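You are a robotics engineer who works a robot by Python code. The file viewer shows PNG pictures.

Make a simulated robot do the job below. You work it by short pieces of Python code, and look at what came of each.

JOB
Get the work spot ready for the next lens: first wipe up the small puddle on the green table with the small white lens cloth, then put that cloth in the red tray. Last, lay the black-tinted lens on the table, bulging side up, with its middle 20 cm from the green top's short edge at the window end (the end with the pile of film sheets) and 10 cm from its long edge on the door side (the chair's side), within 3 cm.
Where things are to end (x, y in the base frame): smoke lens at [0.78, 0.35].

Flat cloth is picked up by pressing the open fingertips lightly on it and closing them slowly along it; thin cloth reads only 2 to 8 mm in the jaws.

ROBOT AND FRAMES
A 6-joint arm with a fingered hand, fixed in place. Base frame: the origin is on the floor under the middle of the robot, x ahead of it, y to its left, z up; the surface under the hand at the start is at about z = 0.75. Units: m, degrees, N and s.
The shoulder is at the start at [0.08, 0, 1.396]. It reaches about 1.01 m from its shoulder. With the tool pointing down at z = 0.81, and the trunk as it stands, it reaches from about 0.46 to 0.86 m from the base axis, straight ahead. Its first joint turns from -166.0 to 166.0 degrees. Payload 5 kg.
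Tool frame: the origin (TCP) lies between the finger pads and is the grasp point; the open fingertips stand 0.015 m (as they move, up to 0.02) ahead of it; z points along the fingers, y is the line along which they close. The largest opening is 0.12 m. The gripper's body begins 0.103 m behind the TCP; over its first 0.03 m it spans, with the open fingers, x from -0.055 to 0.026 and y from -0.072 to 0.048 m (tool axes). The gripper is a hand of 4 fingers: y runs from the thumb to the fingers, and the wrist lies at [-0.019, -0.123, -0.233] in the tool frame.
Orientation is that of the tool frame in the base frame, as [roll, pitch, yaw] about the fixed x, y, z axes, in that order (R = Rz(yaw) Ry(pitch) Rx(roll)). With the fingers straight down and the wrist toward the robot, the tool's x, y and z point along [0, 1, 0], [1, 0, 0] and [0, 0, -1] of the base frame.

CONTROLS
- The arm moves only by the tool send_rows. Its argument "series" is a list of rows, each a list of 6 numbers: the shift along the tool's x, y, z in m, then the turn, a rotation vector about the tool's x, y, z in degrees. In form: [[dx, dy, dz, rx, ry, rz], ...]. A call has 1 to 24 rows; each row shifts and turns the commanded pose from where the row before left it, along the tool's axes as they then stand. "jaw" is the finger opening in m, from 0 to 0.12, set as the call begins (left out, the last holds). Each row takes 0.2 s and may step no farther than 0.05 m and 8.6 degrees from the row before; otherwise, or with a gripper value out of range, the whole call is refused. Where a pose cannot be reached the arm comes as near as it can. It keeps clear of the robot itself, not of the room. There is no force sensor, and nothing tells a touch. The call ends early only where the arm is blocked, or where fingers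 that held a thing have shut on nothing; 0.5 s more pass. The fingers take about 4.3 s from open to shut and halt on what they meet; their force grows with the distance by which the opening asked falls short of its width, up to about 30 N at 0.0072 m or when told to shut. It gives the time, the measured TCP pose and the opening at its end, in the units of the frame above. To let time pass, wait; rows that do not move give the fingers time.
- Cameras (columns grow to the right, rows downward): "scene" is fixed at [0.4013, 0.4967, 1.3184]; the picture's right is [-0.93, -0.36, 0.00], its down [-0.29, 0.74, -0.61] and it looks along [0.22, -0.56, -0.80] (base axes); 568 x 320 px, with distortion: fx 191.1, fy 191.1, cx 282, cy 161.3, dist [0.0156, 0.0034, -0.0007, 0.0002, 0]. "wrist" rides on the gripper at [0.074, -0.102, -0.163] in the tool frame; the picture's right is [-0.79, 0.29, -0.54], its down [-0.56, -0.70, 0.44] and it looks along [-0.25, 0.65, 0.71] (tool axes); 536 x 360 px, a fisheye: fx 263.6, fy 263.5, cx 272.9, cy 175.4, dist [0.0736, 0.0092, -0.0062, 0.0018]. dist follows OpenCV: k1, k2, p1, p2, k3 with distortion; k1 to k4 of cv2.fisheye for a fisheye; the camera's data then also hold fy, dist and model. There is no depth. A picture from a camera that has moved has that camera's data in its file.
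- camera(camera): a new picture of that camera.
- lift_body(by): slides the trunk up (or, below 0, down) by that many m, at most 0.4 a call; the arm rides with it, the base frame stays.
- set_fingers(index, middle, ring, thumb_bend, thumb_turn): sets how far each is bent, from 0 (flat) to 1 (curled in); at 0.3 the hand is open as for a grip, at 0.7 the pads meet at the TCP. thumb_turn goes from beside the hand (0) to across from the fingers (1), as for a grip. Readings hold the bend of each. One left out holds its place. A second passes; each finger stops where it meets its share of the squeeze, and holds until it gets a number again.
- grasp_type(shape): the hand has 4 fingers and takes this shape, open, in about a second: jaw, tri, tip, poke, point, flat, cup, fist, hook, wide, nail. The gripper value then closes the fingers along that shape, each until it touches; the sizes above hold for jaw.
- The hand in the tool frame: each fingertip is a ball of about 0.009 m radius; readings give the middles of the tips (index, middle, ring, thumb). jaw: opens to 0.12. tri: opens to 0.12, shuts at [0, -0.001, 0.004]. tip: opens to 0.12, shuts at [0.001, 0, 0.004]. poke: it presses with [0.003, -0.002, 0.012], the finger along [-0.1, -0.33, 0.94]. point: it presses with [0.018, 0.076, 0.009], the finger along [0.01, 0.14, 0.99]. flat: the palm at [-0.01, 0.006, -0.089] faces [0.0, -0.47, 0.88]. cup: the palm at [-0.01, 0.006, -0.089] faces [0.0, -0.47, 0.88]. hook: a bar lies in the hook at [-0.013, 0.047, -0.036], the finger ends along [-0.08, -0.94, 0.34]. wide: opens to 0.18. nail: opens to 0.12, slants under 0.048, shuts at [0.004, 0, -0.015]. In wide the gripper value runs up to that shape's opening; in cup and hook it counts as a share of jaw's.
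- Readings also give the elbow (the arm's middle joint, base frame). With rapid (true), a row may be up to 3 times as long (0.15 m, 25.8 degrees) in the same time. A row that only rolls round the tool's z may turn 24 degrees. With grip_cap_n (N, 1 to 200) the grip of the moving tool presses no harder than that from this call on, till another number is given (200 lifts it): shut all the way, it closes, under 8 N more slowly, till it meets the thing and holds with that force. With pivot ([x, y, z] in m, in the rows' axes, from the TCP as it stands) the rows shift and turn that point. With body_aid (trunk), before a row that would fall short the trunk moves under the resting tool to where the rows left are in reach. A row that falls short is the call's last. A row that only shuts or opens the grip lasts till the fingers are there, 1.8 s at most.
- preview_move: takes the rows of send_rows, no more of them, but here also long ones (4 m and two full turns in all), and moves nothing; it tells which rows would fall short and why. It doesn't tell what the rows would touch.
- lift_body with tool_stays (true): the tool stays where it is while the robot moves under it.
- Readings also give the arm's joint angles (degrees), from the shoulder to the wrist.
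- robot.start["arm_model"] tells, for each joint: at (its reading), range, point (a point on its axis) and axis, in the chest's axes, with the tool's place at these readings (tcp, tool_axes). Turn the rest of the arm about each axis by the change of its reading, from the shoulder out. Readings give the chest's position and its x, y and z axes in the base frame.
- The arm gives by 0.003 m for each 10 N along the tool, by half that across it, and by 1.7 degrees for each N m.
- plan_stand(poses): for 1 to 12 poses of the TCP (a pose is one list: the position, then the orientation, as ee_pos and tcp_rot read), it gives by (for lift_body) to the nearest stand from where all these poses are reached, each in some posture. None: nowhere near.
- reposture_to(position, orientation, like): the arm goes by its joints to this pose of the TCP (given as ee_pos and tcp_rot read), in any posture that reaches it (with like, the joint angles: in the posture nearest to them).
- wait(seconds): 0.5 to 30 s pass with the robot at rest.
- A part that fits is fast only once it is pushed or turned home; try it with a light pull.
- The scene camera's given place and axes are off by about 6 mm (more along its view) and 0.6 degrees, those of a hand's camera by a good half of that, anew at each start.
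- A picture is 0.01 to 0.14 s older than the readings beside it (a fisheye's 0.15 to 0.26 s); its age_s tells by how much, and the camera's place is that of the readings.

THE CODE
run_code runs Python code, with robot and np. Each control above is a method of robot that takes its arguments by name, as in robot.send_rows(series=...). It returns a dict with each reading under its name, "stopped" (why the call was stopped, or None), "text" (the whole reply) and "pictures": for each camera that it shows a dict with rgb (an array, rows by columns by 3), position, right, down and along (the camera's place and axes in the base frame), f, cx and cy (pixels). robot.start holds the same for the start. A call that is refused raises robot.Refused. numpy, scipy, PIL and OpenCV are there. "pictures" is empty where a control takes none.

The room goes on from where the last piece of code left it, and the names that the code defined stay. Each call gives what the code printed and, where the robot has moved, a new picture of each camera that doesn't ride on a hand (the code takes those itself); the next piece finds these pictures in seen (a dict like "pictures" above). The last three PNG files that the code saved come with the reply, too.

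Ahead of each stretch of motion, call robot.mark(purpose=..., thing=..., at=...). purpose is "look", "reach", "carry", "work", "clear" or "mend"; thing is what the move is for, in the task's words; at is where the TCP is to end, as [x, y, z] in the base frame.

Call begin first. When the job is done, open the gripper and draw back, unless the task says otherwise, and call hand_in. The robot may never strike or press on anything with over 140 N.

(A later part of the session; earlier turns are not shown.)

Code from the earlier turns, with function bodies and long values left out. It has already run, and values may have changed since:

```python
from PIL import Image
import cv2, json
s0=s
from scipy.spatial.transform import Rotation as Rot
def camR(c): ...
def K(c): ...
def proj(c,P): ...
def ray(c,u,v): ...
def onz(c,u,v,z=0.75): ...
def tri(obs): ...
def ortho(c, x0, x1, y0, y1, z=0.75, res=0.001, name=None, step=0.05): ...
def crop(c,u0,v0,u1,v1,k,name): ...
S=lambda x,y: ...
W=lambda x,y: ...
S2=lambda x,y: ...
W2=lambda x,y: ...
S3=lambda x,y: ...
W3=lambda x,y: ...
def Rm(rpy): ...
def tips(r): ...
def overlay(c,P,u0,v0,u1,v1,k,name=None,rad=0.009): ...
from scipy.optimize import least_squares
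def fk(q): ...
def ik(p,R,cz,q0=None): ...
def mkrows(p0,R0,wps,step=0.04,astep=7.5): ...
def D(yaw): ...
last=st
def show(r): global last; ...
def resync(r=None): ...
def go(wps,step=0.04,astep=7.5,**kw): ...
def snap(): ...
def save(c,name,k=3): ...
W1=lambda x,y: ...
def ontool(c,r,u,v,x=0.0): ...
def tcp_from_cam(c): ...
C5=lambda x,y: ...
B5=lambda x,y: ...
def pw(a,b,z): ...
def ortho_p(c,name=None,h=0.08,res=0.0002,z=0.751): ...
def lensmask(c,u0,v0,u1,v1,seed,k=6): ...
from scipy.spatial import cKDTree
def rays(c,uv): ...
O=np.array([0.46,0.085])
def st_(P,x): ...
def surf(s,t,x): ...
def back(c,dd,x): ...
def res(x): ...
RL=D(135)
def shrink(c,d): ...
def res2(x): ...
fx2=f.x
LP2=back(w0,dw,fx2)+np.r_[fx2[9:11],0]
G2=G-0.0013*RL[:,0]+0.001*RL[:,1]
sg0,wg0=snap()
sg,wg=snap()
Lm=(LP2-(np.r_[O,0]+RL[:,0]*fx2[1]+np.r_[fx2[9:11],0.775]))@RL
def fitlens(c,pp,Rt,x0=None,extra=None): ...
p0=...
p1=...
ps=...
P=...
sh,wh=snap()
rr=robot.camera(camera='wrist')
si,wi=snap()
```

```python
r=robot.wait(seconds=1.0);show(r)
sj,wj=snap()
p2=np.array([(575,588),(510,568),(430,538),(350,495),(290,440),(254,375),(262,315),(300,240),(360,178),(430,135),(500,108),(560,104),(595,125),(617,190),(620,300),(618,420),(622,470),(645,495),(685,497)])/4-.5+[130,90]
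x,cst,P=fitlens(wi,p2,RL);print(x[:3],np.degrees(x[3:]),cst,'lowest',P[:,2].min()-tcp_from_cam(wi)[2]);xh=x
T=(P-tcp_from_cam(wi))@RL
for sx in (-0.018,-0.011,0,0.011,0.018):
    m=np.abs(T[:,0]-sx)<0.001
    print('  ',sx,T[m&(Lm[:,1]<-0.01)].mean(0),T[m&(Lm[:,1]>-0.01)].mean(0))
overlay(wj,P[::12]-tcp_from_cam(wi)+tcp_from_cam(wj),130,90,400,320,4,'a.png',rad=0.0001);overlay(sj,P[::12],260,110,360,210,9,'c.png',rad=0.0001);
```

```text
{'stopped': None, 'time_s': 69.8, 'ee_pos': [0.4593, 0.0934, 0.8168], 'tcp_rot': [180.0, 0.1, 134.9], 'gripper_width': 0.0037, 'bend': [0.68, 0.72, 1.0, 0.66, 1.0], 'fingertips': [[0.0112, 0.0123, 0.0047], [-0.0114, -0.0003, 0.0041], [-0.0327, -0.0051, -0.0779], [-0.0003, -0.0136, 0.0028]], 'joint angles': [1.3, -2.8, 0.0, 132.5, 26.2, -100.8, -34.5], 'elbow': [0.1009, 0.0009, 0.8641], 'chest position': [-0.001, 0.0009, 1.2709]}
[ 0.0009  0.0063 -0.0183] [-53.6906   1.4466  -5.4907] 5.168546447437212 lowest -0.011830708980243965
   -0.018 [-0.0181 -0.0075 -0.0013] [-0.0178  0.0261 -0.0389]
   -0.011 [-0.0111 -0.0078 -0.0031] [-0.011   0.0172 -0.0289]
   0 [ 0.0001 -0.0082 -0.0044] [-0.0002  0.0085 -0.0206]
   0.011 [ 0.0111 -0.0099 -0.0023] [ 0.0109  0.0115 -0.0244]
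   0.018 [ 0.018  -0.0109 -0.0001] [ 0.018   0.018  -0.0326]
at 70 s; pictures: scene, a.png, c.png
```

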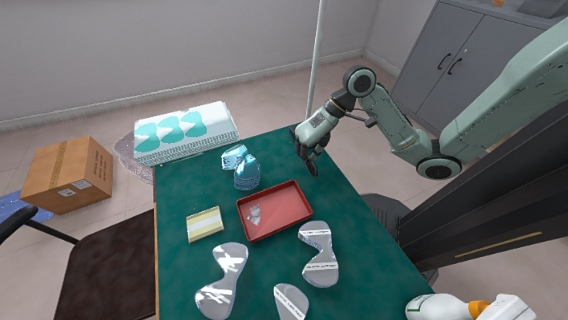

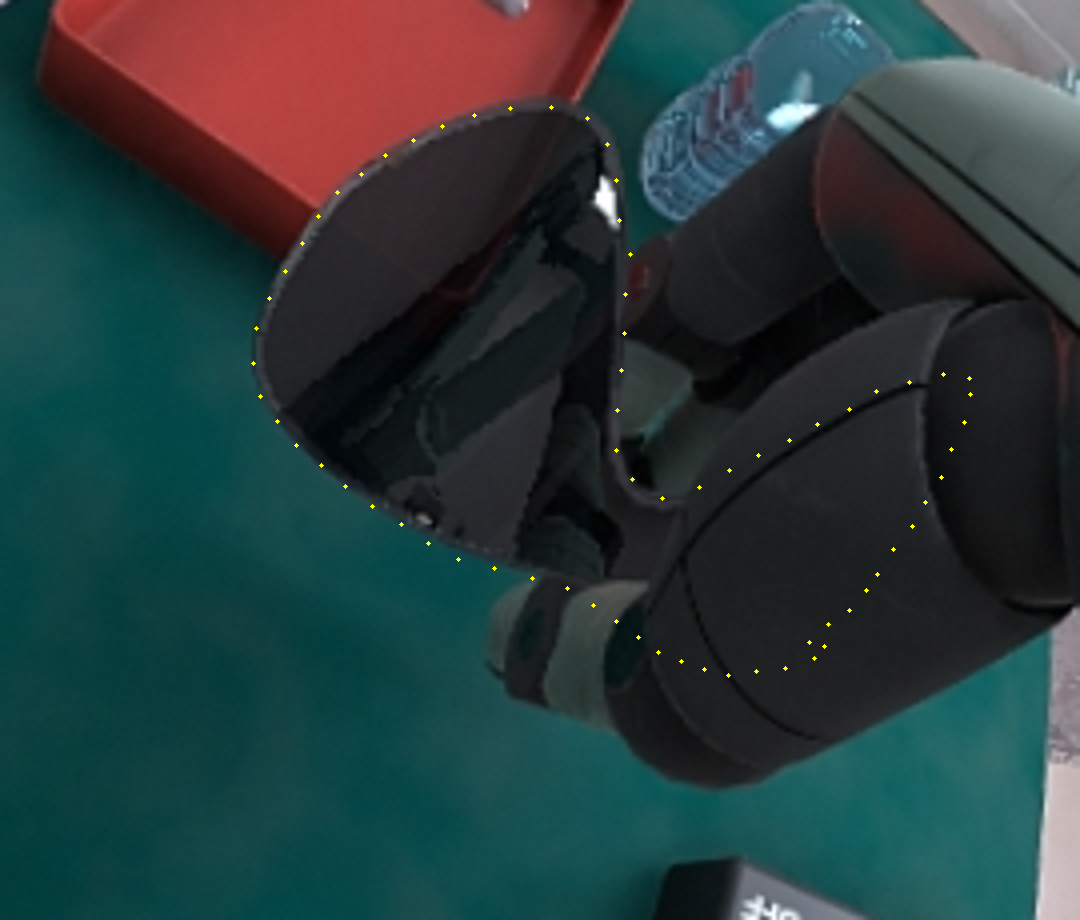

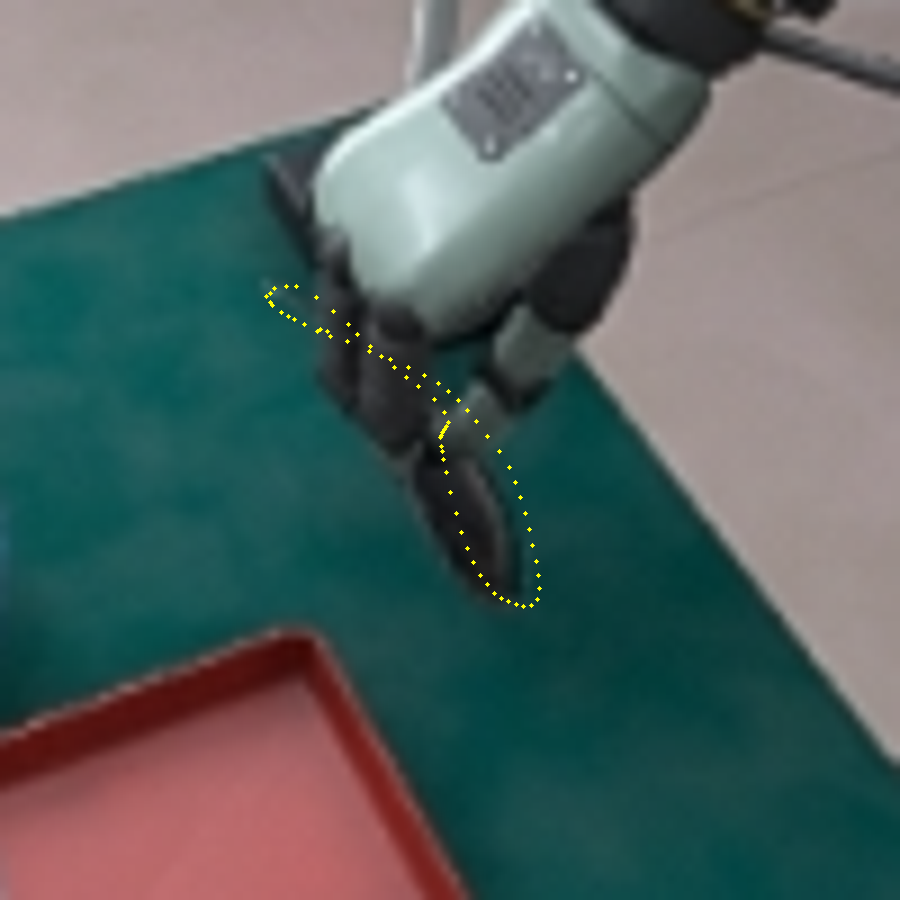

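```python
RP=D(70)
wps=[([0.475,0.115,0.85],D(134),0.021),([0.53,0.185,0.885],D(122),0.032),([0.62,0.285,0.892],D(102),0.034),([0.72,0.342,0.878],D(80),0.03),([0.762,0.35,0.835],D(71),0.021),([0.770,0.350,0.79],RP,0.016)]
q=last['joint angles']
for p,Rr,_ in wps:
    q,e,el=ik(np.array(p),Rr,1.271,q);print(q.round(0),round(e,4))
    assert e<0.001
robot.mark(purpose='carry',thing='black-tinted lens',at=[0.770,0.350,0.769])
r=go(wps)
sk,wk=snap();crop(wk,130,90,400,360,4,'a.png');crop(sk,130,130,270,250,8,'b.png');print(tcp_from_cam(wk))
```

```text
[  -3.    2.    0.  133.   24. -105.  -28.] 0.0
[ -16.   12.    0.  128.   10. -104.  -10.] 0.0
[-30.  26.   0. 107. -11. -97.  13.] 0.0
[-34.  42.   0.  75. -25. -88.  38.] 0.0
[-34.  49.   0.  54. -29. -79.  52.] 0.0
[-33.  50.   0.  43. -31. -72.  57.] 0.0
{'stopped': None, 'time_s': 74.2, 'ee_pos': [0.7697, 0.3503, 0.7898], 'tcp_rot': [179.9, 0.0, 70.3], 'gripper_width': 0.0038, 'bend': [0.69, 0.72, 1.0, 0.66, 1.0], 'fingertips': [[0.0112, 0.0123, 0.0047], [-0.0123, -0.0008, 0.0044], [-0.0327, -0.0051, -0.0779], [0.0005, -0.0131, 0.0019]], 'joint angles': [-33.4, 50.4, 0.0, 43.0, -30.6, -71.6, 57.3], 'elbow': [0.3622, 0.1872, 1.04], 'chest position': [-0.0007, 0.0011, 1.2709]}
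rows 20 err [-0.0003  0.0003 -0.0002]
[0.7694 0.3496 0.79  ]
at 74 s; pictures: scene, a.png, b.png
```

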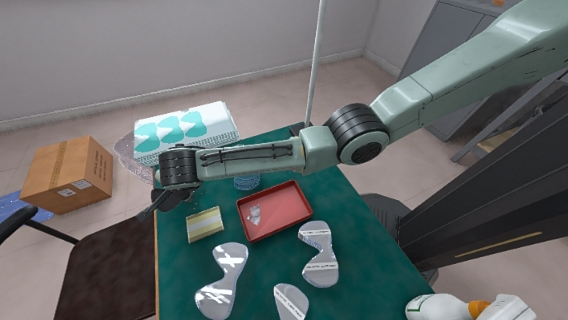

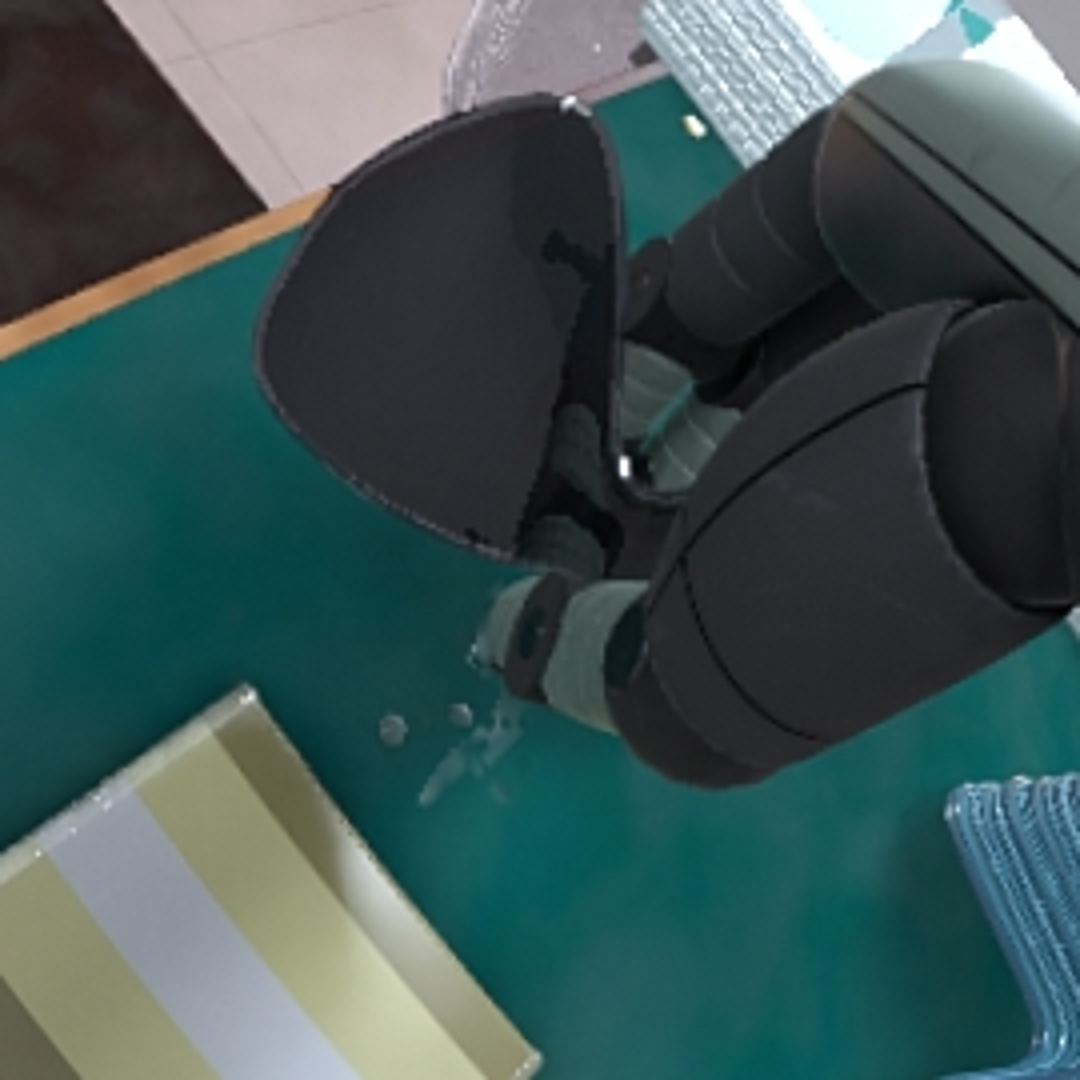

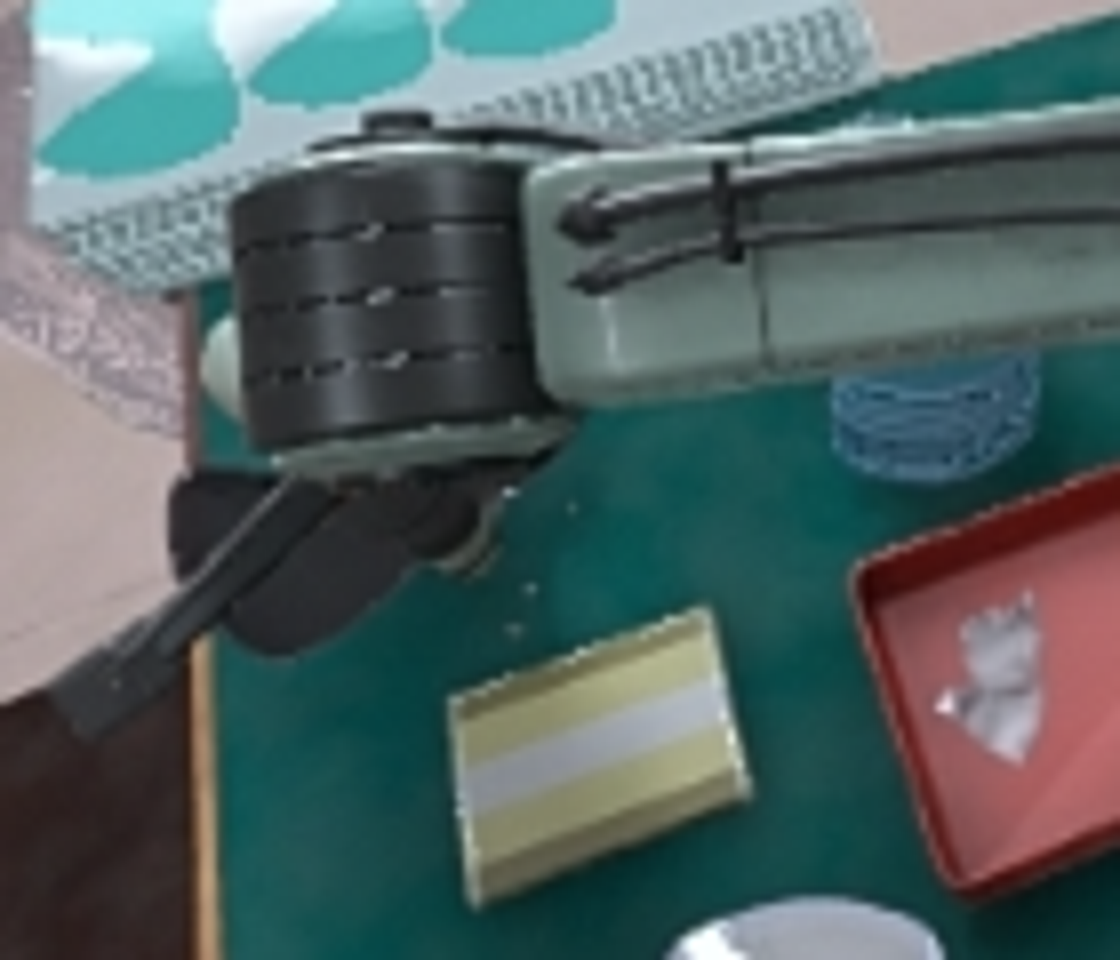

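```python
r=go([([0.770,0.350,0.768],RP,0.008)])
for j in (0.012,0.022):
    r=robot.send_rows(series=[[0]*6],jaw=j);show(r)
sl,wl=snap();crop(wl,130,90,400,360,4,'a.png');crop(sl,130,130,270,250,8,'b.png');print(tcp_from_cam(wl))
```

```text
{'stopped': None, 'time_s': 75.1, 'ee_pos': [0.7705, 0.3518, 0.766], 'tcp_rot': [179.9, 0.0, 69.8], 'gripper_width': 0.0038, 'bend': [0.69, 0.72, 1.0, 0.66, 1.0], 'fingertips': [[0.0112, 0.0123, 0.0047], [-0.0123, -0.0008, 0.0044], [-0.0327, -0.0051, -0.0779], [0.0005, -0.0131, 0.0019]], 'joint angles': [-33.4, 51.3, 0.0, 37.4, -31.6, -67.9, 60.4], 'elbow': [0.3641, 0.188, 1.0486], 'chest position': [-0.0007, 0.0012, 1.2709]}
rows 3 err [ 0.0005  0.0018 -0.002 ]
{'stopped': None, 'time_s': 76.5, 'ee_pos': [0.7704, 0.3516, 0.7661], 'tcp_rot': [179.8, -0.1, 69.7], 'gripper_width': 0.0105, 'bend': [0.66, 0.71, 1.0, 0.64, 1.0], 'fingertips': [[0.0106, 0.0149, 0.0034], [-0.0121, 0.0042, 0.0048], [-0.0327, -0.0051, -0.0779], [0.0013, -0.0166, 0.0033]], 'joint angles': [-33.4, 51.2, 0.0, 37.4, -31.6, -67.9, 60.4], 'elbow': [0.3641, 0.188, 1.0486], 'chest position': [-0.0009, 0.0011, 1.2709]}
{'stopped': None, 'time_s': 77.5, 'ee_pos': [0.7704, 0.3516, 0.7662], 'tcp_rot': [179.8, -0.1, 69.7], 'gripper_width': 0.0228, 'bend': [0.63, 0.63, 0.95, 0.62, 1.0], 'fingertips': [[0.0114, 0.0198, 0.005], [-0.0128, 0.0207, 0.0048], [-0.0327, -0.0082, -0.0651], [-0.0001, -0.0217, 0.0042]], 'joint angles': [-33.4, 51.2, 0.0, 37.4, -31.6, -67.9, 60.4], 'elbow': [0.3641, 0.188, 1.0486], 'chest position': [-0.0009, 0.0011, 1.2709]}
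[0.7703 0.3491 0.767 ]
at 78 s; pictures: scene, a.png, b.png
```

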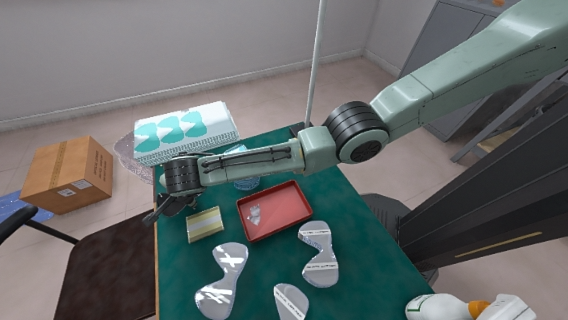

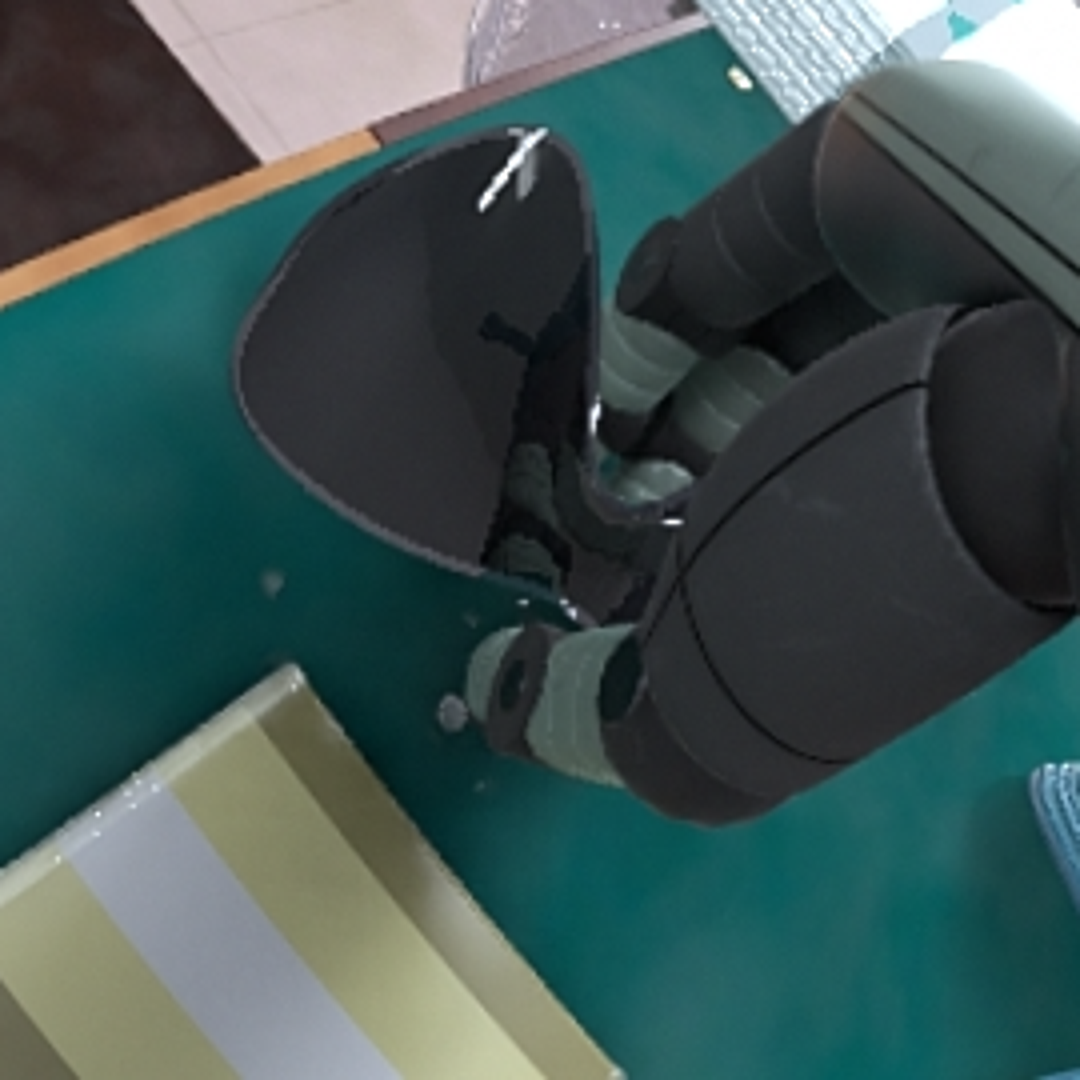

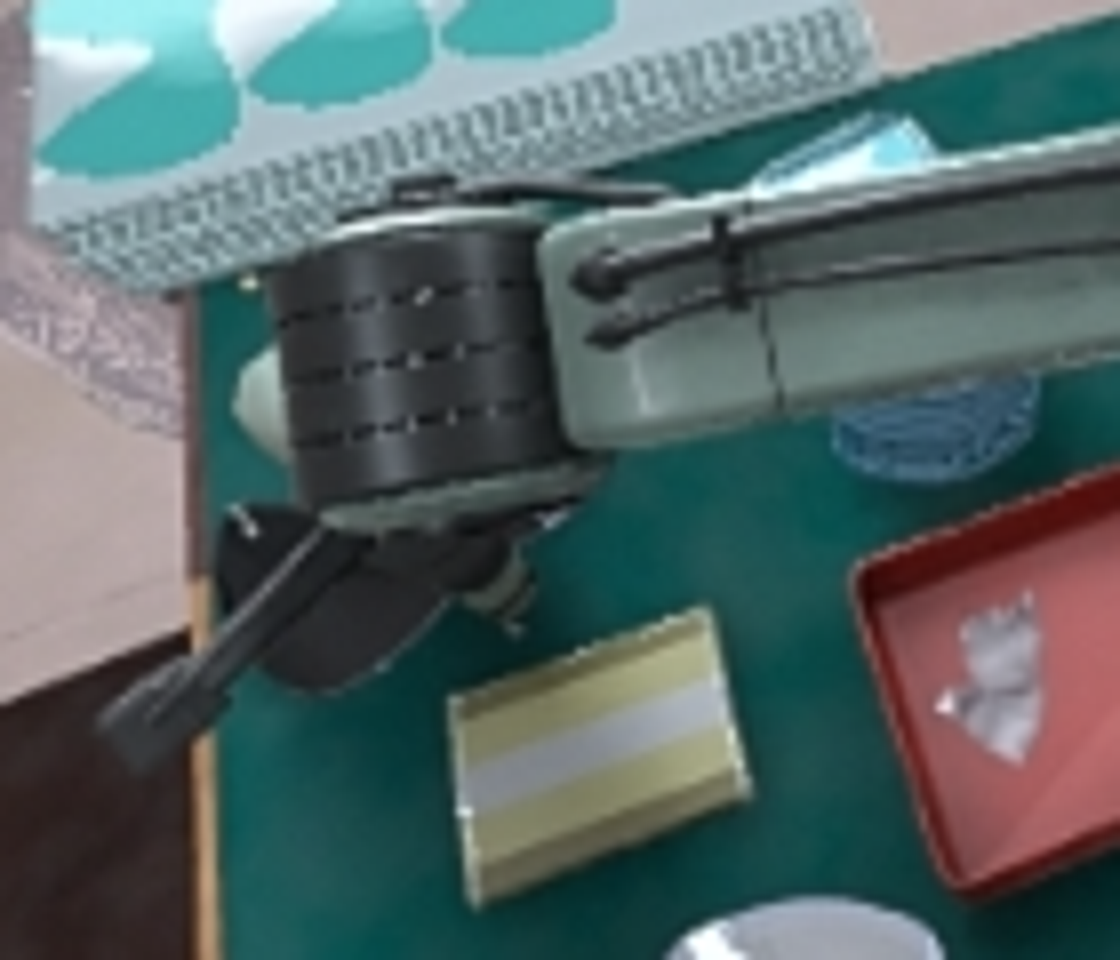

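```python
p3=np.array([(585,622),(540,596),(480,576),(410,553),(330,508),(265,448),(234,385),(245,320),(290,245),(350,185),(430,148),(500,126),(555,130),(585,175),(598,270),(600,380),(600,460),(615,498),(650,506),(690,490)])/4-.5+[130,90]
x,cst,P=fitlens(wl,p3,RP);print(x[:3],np.degrees(x[3:]),cst)
for m in (Lm[:,0]>0,Lm[:,0]<0):
    i=np.argmin(P[m,2]);print(P[m][i],Lm[m][i],(P[m][i]-tcp_from_cam(wl))@RP)
M=cv2.moments((Lm[:,:2]*1000).astype(np.float32));print('centroid',M['m10']/M['m00'],M['m01']/M['m00'],'bbox mid',(Lm.min(0)+Lm.max(0))/2)
# table edges
e=[onz(wl,130+u/4-.5,90+v/4-.5,0.75) for u,v in ((0,308),(380,148),(710,28))];print(e)
d=(e[2]-e[0])[:2];d/=np.linalg.norm(d);nL=np.array([d[1],-d[0]]);eL=e[1][:2];print('long edge dist',(np.array([.78,.35])-eL)@nL)
e2=[onz(*W3(*p)) for p in ((780,565),(850,750))]+[onz(s0,u/3-.5+1.5,v/3-.5) for u,v in ((725,419),(865,378))];print(e2)
print('short edge dist',[(p[:2]-np.array([.78,.35]))@d for p in e2])
```

```text
[ 0.0019  0.0056 -0.0135] [-48.3598   0.67    -4.9606] 5.618467369401256
[0.7898 0.4118 0.7502] [ 0.0648 -0.0238  0.0164] [ 0.0655 -0.0031  0.0168]
[0.7556 0.2873 0.7533] [-0.0643 -0.0238  0.0164] [-0.0631  0.0073  0.0137]
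centroid 0.2669865907433319 7.306613514058634 bbox mid [0.0001 0.0131 0.0103]
[array([0.7995, 0.4616, 0.75  ]), array([0.8697, 0.3917, 0.75  ]), array([0.9814, 0.2794, 0.75  ])]
long edge dist 0.09291085796600411
[array([0.7477, 0.0431, 0.75  ]), array([ 0.648 , -0.0563,  0.75  ]), array([0.7494, 0.0458, 0.75  ]), array([ 0.5992, -0.1005,  0.75  ])]
short edge dist [np.float64(0.19436968626478884), np.float64(0.1943253223974622), np.float64(0.19364238185658084), np.float64(0.19118265486077196)]
at 78 s; pictures: none, as the robot has not moved
```

```python
r=robot.set_fingers(index=0.52,middle=0.52);show(r)
r=robot.set_fingers(index=0.37,middle=0.37);show(r)
sm,wm=snap();crop(wm,130,90,400,360,4,'a.png');crop(sm,130,130,270,250,8,'b.png');print(tcp_from_cam(wm))
```

```text
{'stopped': None, 'time_s': 78.8, 'ee_pos': [0.7704, 0.3516, 0.7662], 'tcp_rot': [179.9, 0.0, 69.8], 'gripper_width': 0.0336, 'bend': [0.58, 0.59, 0.95, 0.62, 1.0], 'fingertips': [[0.0077, 0.0273, 0.0048], [-0.0133, 0.0264, 0.0046], [-0.0327, -0.0082, -0.0651], [0.0007, -0.022, 0.0041]], 'joint angles': [-33.4, 51.2, 0.0, 37.4, -31.6, -67.9, 60.3], 'elbow': [0.3641, 0.188, 1.0486], 'chest position': [-0.0009, 0.0011, 1.2709]}
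{'stopped': None, 'time_s': 80.1, 'ee_pos': [0.7704, 0.3516, 0.7662], 'tcp_rot': [179.9, 0.0, 69.8], 'gripper_width': 0.049, 'bend': [0.47, 0.5, 0.95, 0.63, 1.0], 'fingertips': [[0.007, 0.0423, 0.0063], [-0.0141, 0.0368, 0.0066], [-0.0327, -0.0082, -0.0651], [-0.0003, -0.0209, 0.0034]], 'joint angles': [-33.4, 51.2, 0.0, 37.4, -31.6, -67.9, 60.3], 'elbow': [0.3641, 0.188, 1.0486], 'chest position': [-0.0009, 0.0011, 1.2709]}
[0.7703 0.3492 0.7669]
at 80 s; pictures: scene, a.png, b.png
```

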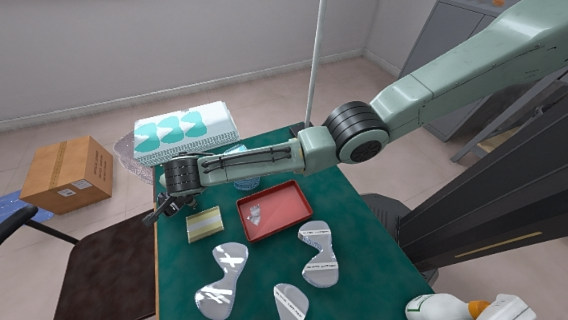

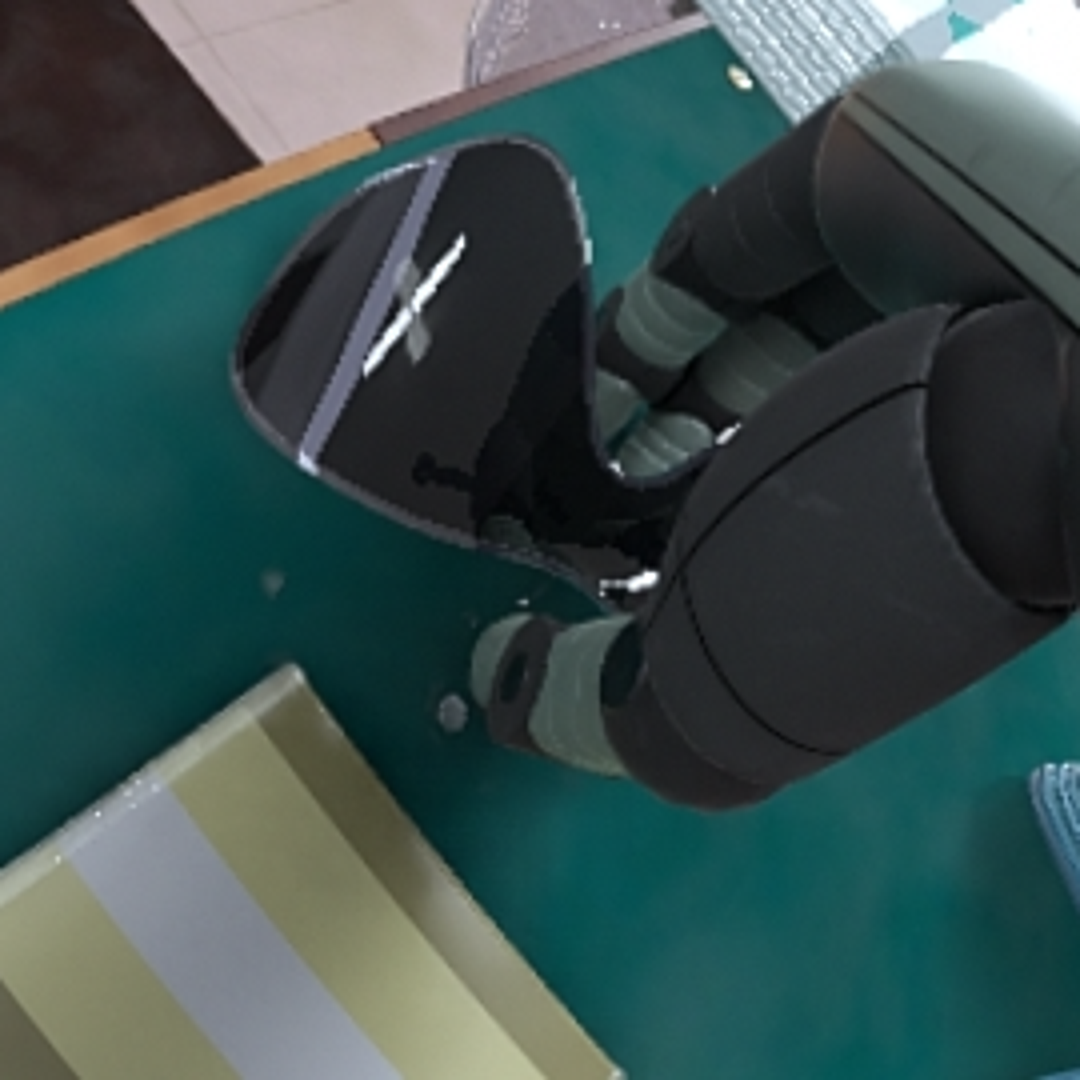

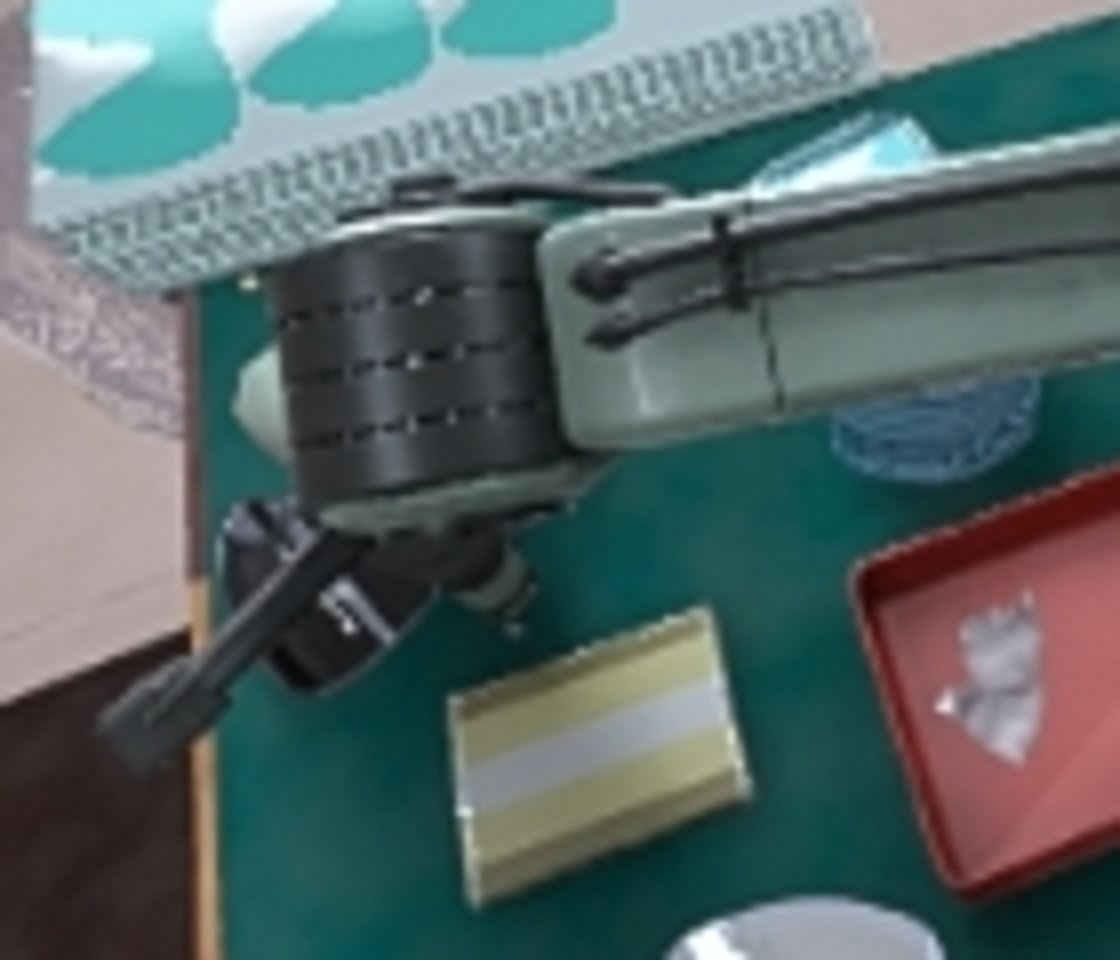

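```python
r=go([([0.770,0.350,0.772],RP,0.001)])
sm,wm=snap();crop(wm,130,90,400,360,4,'a.png');crop(sm,130,130,270,250,8,'b.png');print(tcp_from_cam(wm))
```

```text
{'stopped': None, 'time_s': 82.6, 'ee_pos': [0.77, 0.35, 0.7701], 'tcp_rot': [179.9, 0.0, 69.7], 'gripper_width': 0.0644, 'bend': [0.37, 0.37, 0.95, 0.63, 1.0], 'fingertips': [[0.0068, 0.0579, 0.005], [-0.0142, 0.0578, 0.0054], [-0.0327, -0.0082, -0.0651], [-0.0003, -0.0209, 0.0034]], 'joint angles': [-33.5, 50.9, 0.0, 38.8, -31.4, -68.8, 59.8], 'elbow': [0.3656, 0.1865, 1.0458], 'chest position': [-0.0009, 0.0011, 1.2709]}
rows 4 err [ 0.      0.     -0.0019]
[0.7692 0.3499 0.771 ]
at 83 s; pictures: scene, a.png, b.png
```

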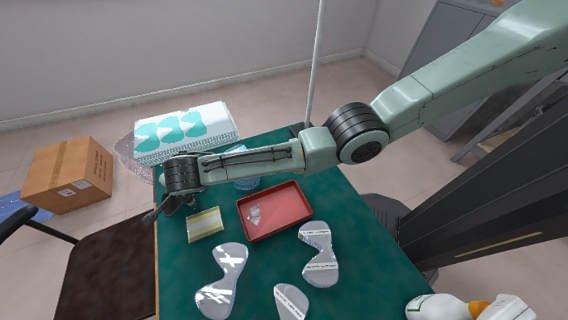

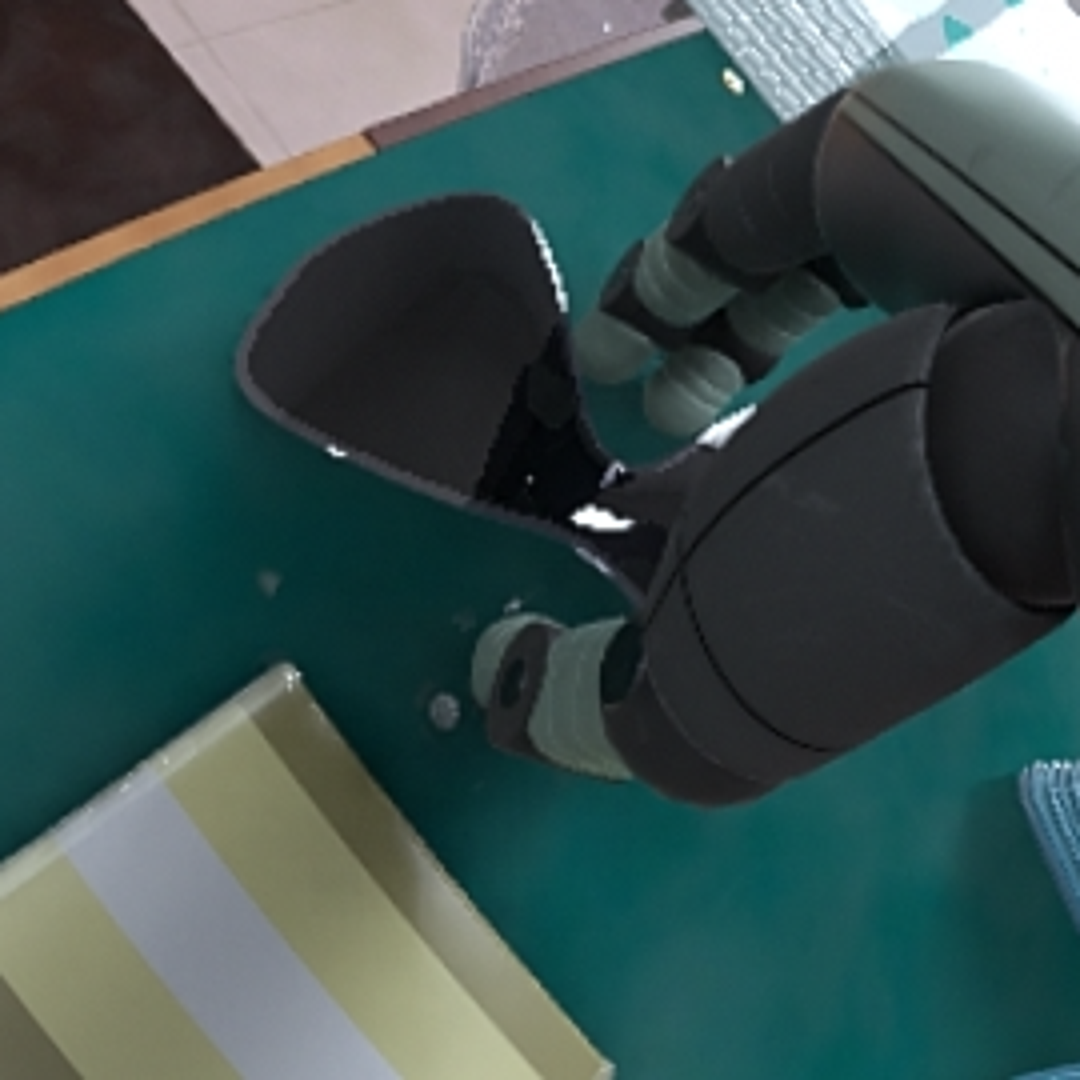

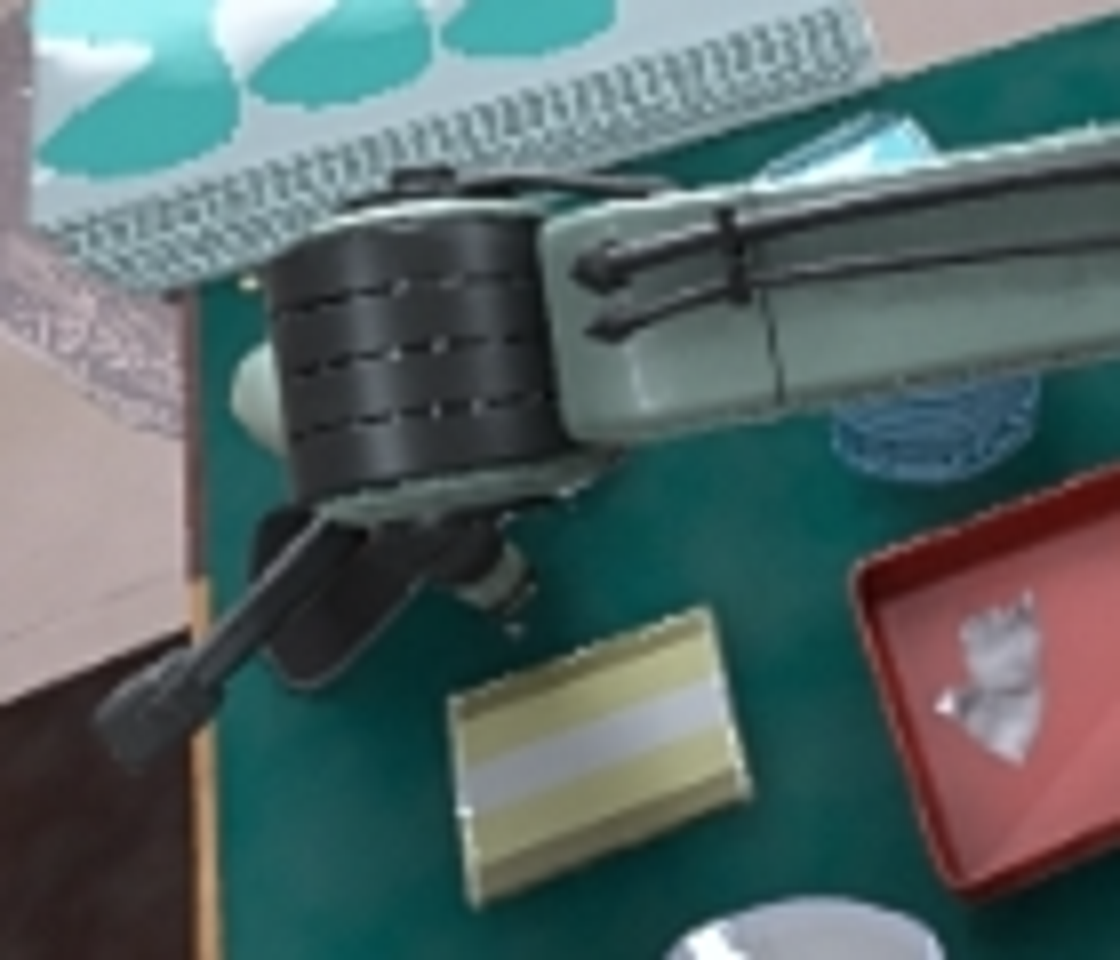

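```python
p4=np.array([(640,615),(605,576),(560,545),(480,518),(400,487),(330,455),(265,415),(236,368),(250,322),(290,272),(350,230),(420,202),(480,191),(525,208),(555,260),(570,320),(582,390),(598,440),(630,468),(670,456),(720,418),(752,405)])/4-.5+[130,90]
x,cst,P=fitlens(wm,p4,RP);print(x[:3],np.degrees(x[3:]),cst)
def mid(c,x,Rt,t=0.0131): return tcp_from_cam(c)+Rt@(Rot.from_rotvec(x[3:]).as_matrix()@[0,t,0.01]+x[:3])
print(mid(wm,x,RP),mid(wm,x,RP,0.0073),P[:,2].min())
pad=onz(wm,130+295/4-.5,90+668/4-.5,0.754);print('pad',pad,np.linalg.norm(P[:,:2]-pad[:2],axis=1).min())
T=(P-tcp_from_cam(wm))@RP
for sx in (-0.022,-0.018,0,0.015,0.018):
    m=np.abs(T[:,0]-sx)<0.001
    print('  ',sx,T[m&(Lm[:,1]<-0.01)].mean(0),T[m&(Lm[:,1]>-0.01)].mean(0))
```

```text
[-0.0002  0.0206 -0.0021] [-2.7689  2.7236  0.3534] 12.586879783944449
[0.8014 0.3384 0.7637] [0.7959 0.3404 0.7634] 0.7458412803313325
pad [0.7445 0.3973 0.754 ] 0.03428321387618912
   -0.022 [-0.0219 -0.0039 -0.0012] [-0.0219  0.0489  0.0001]
   -0.018 [-0.0182 -0.003  -0.0021] [-0.018   0.0428 -0.    ]
   0 [ 0.      0.0007 -0.0045] [-0.0001  0.0238 -0.0019]
   0.015 [ 0.0152 -0.0021 -0.0042] [ 0.0151  0.0398 -0.0017]
   0.018 [ 0.0182 -0.0028 -0.0038] [ 0.0179  0.045  -0.0019]
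at 83 s; pictures: none, as the robot has not moved
```

```python
B=np.array([0.770,0.350,0])+0.003*RP[:,0]
E=B-0.027*RP[:,1]+0.001*RP[:,0]
robot.mark(purpose='carry',thing='black-tinted lens',at=(E+[0,0,0.777]).round(3).tolist())
r=go([(B+[0,0,0.778],RP,0.004),(E+[0,0,0.778],RP,0.004)])
sn,wn=snap();crop(wn,130,90,400,360,4,'a.png');crop(sn,130,130,270,250,8,'b.png');print(tcp_from_cam(wn))
```

```text
{'stopped': None, 'time_s': 84.7, 'ee_pos': [0.7455, 0.3632, 0.777], 'tcp_rot': [179.9, 0.0, 69.7], 'gripper_width': 0.0646, 'bend': [0.37, 0.37, 0.95, 0.63, 1.0], 'fingertips': [[0.0068, 0.0579, 0.005], [-0.0142, 0.0578, 0.0054], [-0.0327, -0.0082, -0.0651], [-0.0003, -0.0209, 0.0034]], 'joint angles': [-35.5, 47.3, 0.0, 46.9, -31.3, -73.7, 59.2], 'elbow': [0.3437, 0.1871, 1.0254], 'chest position': [-0.001, 0.0011, 1.2709]}
rows 9 err [-0.0005  0.0002 -0.001 ]
[0.7455 0.3621 0.7771]
at 85 s; pictures: scene, a.png, b.png
```

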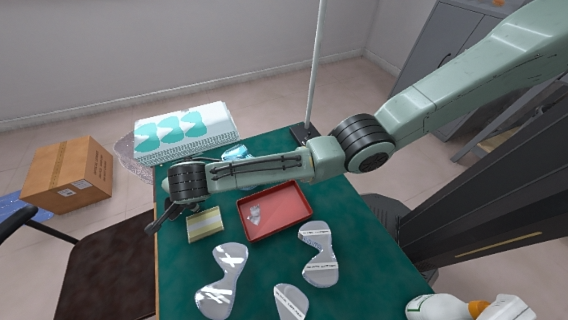

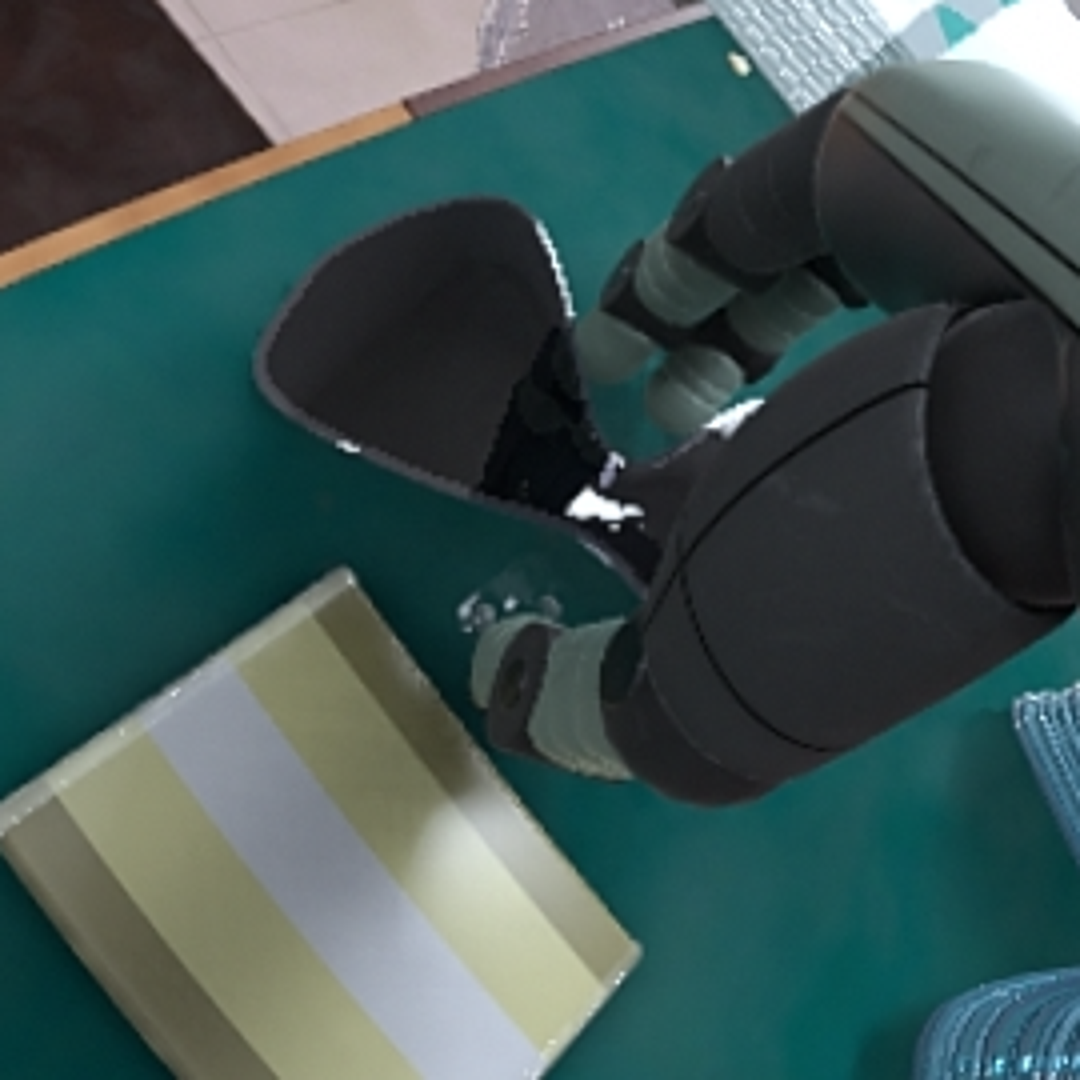

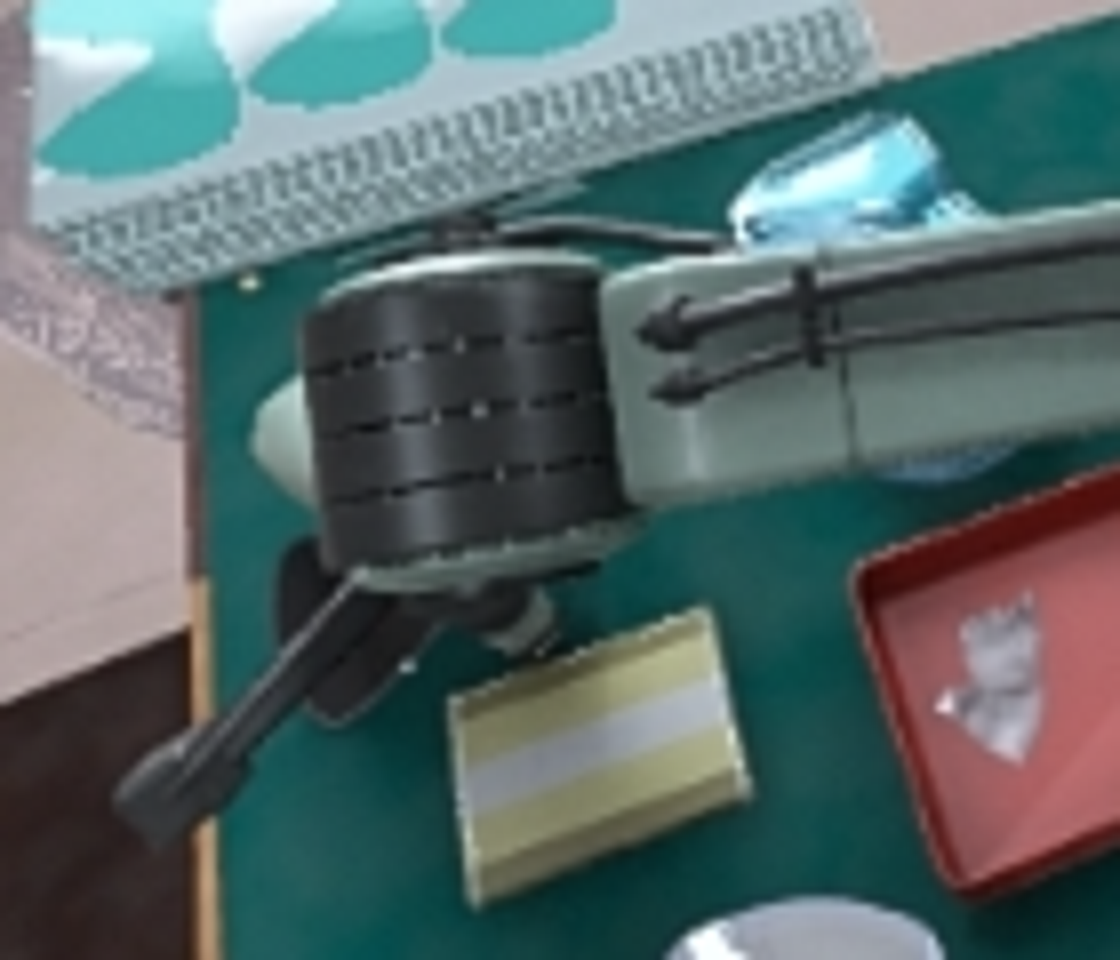

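```python
robot.mark(purpose='clear',thing='black-tinted lens',at=[0.63,0.26,0.95])
F=E+0.007*RP[:,1]
r=go([(F+[0,0,0.781],RP,0.008),(F+[0,0,0.825],RP,0.016)])
r=go([([0.73,0.345,0.89],D(75),0.036),([0.63,0.26,0.95],D(95),0.037)],jaw=0.12)
so,wo=snap();save(so,'a.png');save(wo,'b.png')
Image.fromarray(np.hstack([ortho(c,0.66,0.90,0.23,0.47,z=0.763,res=0.0003,step=0.02) for c in (wo,so)])).save('c.png')
```

```text
{'stopped': None, 'time_s': 86.1, 'ee_pos': [0.7543, 0.3601, 0.8242], 'tcp_rot': [179.9, 0.0, 69.9], 'gripper_width': 0.0646, 'bend': [0.37, 0.37, 0.95, 0.63, 1.0], 'fingertips': [[0.0068, 0.0579, 0.005], [-0.0142, 0.0578, 0.0054], [-0.0327, -0.0082, -0.0651], [-0.0003, -0.0209, 0.0034]], 'joint angles': [-34.9, 48.8, 0.0, 51.6, -30.3, -78.8, 55.4], 'elbow': [0.3496, 0.1914, 1.0319], 'chest position': [-0.0008, 0.0011, 1.2709]}
rows 4 err [ 0.0017 -0.0005 -0.0008]
{'stopped': None, 'time_s': 87.8, 'ee_pos': [0.6301, 0.261, 0.9498], 'tcp_rot': [179.7, 0.1, 94.9], 'gripper_width': 0.1201, 'bend': [0.3, 0.3, 0.95, 0.3, 0.97], 'fingertips': [[0.0116, 0.0693, 0.0036], [-0.0113, 0.0692, 0.0051], [-0.0327, -0.0082, -0.0651], [0.0008, -0.0696, 0.0025]], 'joint angles': [-28.4, 30.9, 0.0, 110.3, -14.5, -105.8, 15.1], 'elbow': [0.2941, 0.1167, 0.9429], 'chest position': [-0.0009, 0.001, 1.2709]}
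rows 6 err [ 0.0001  0.001  -0.0002]
at 88 s; pictures: scene, a.png, b.png, c.png
```

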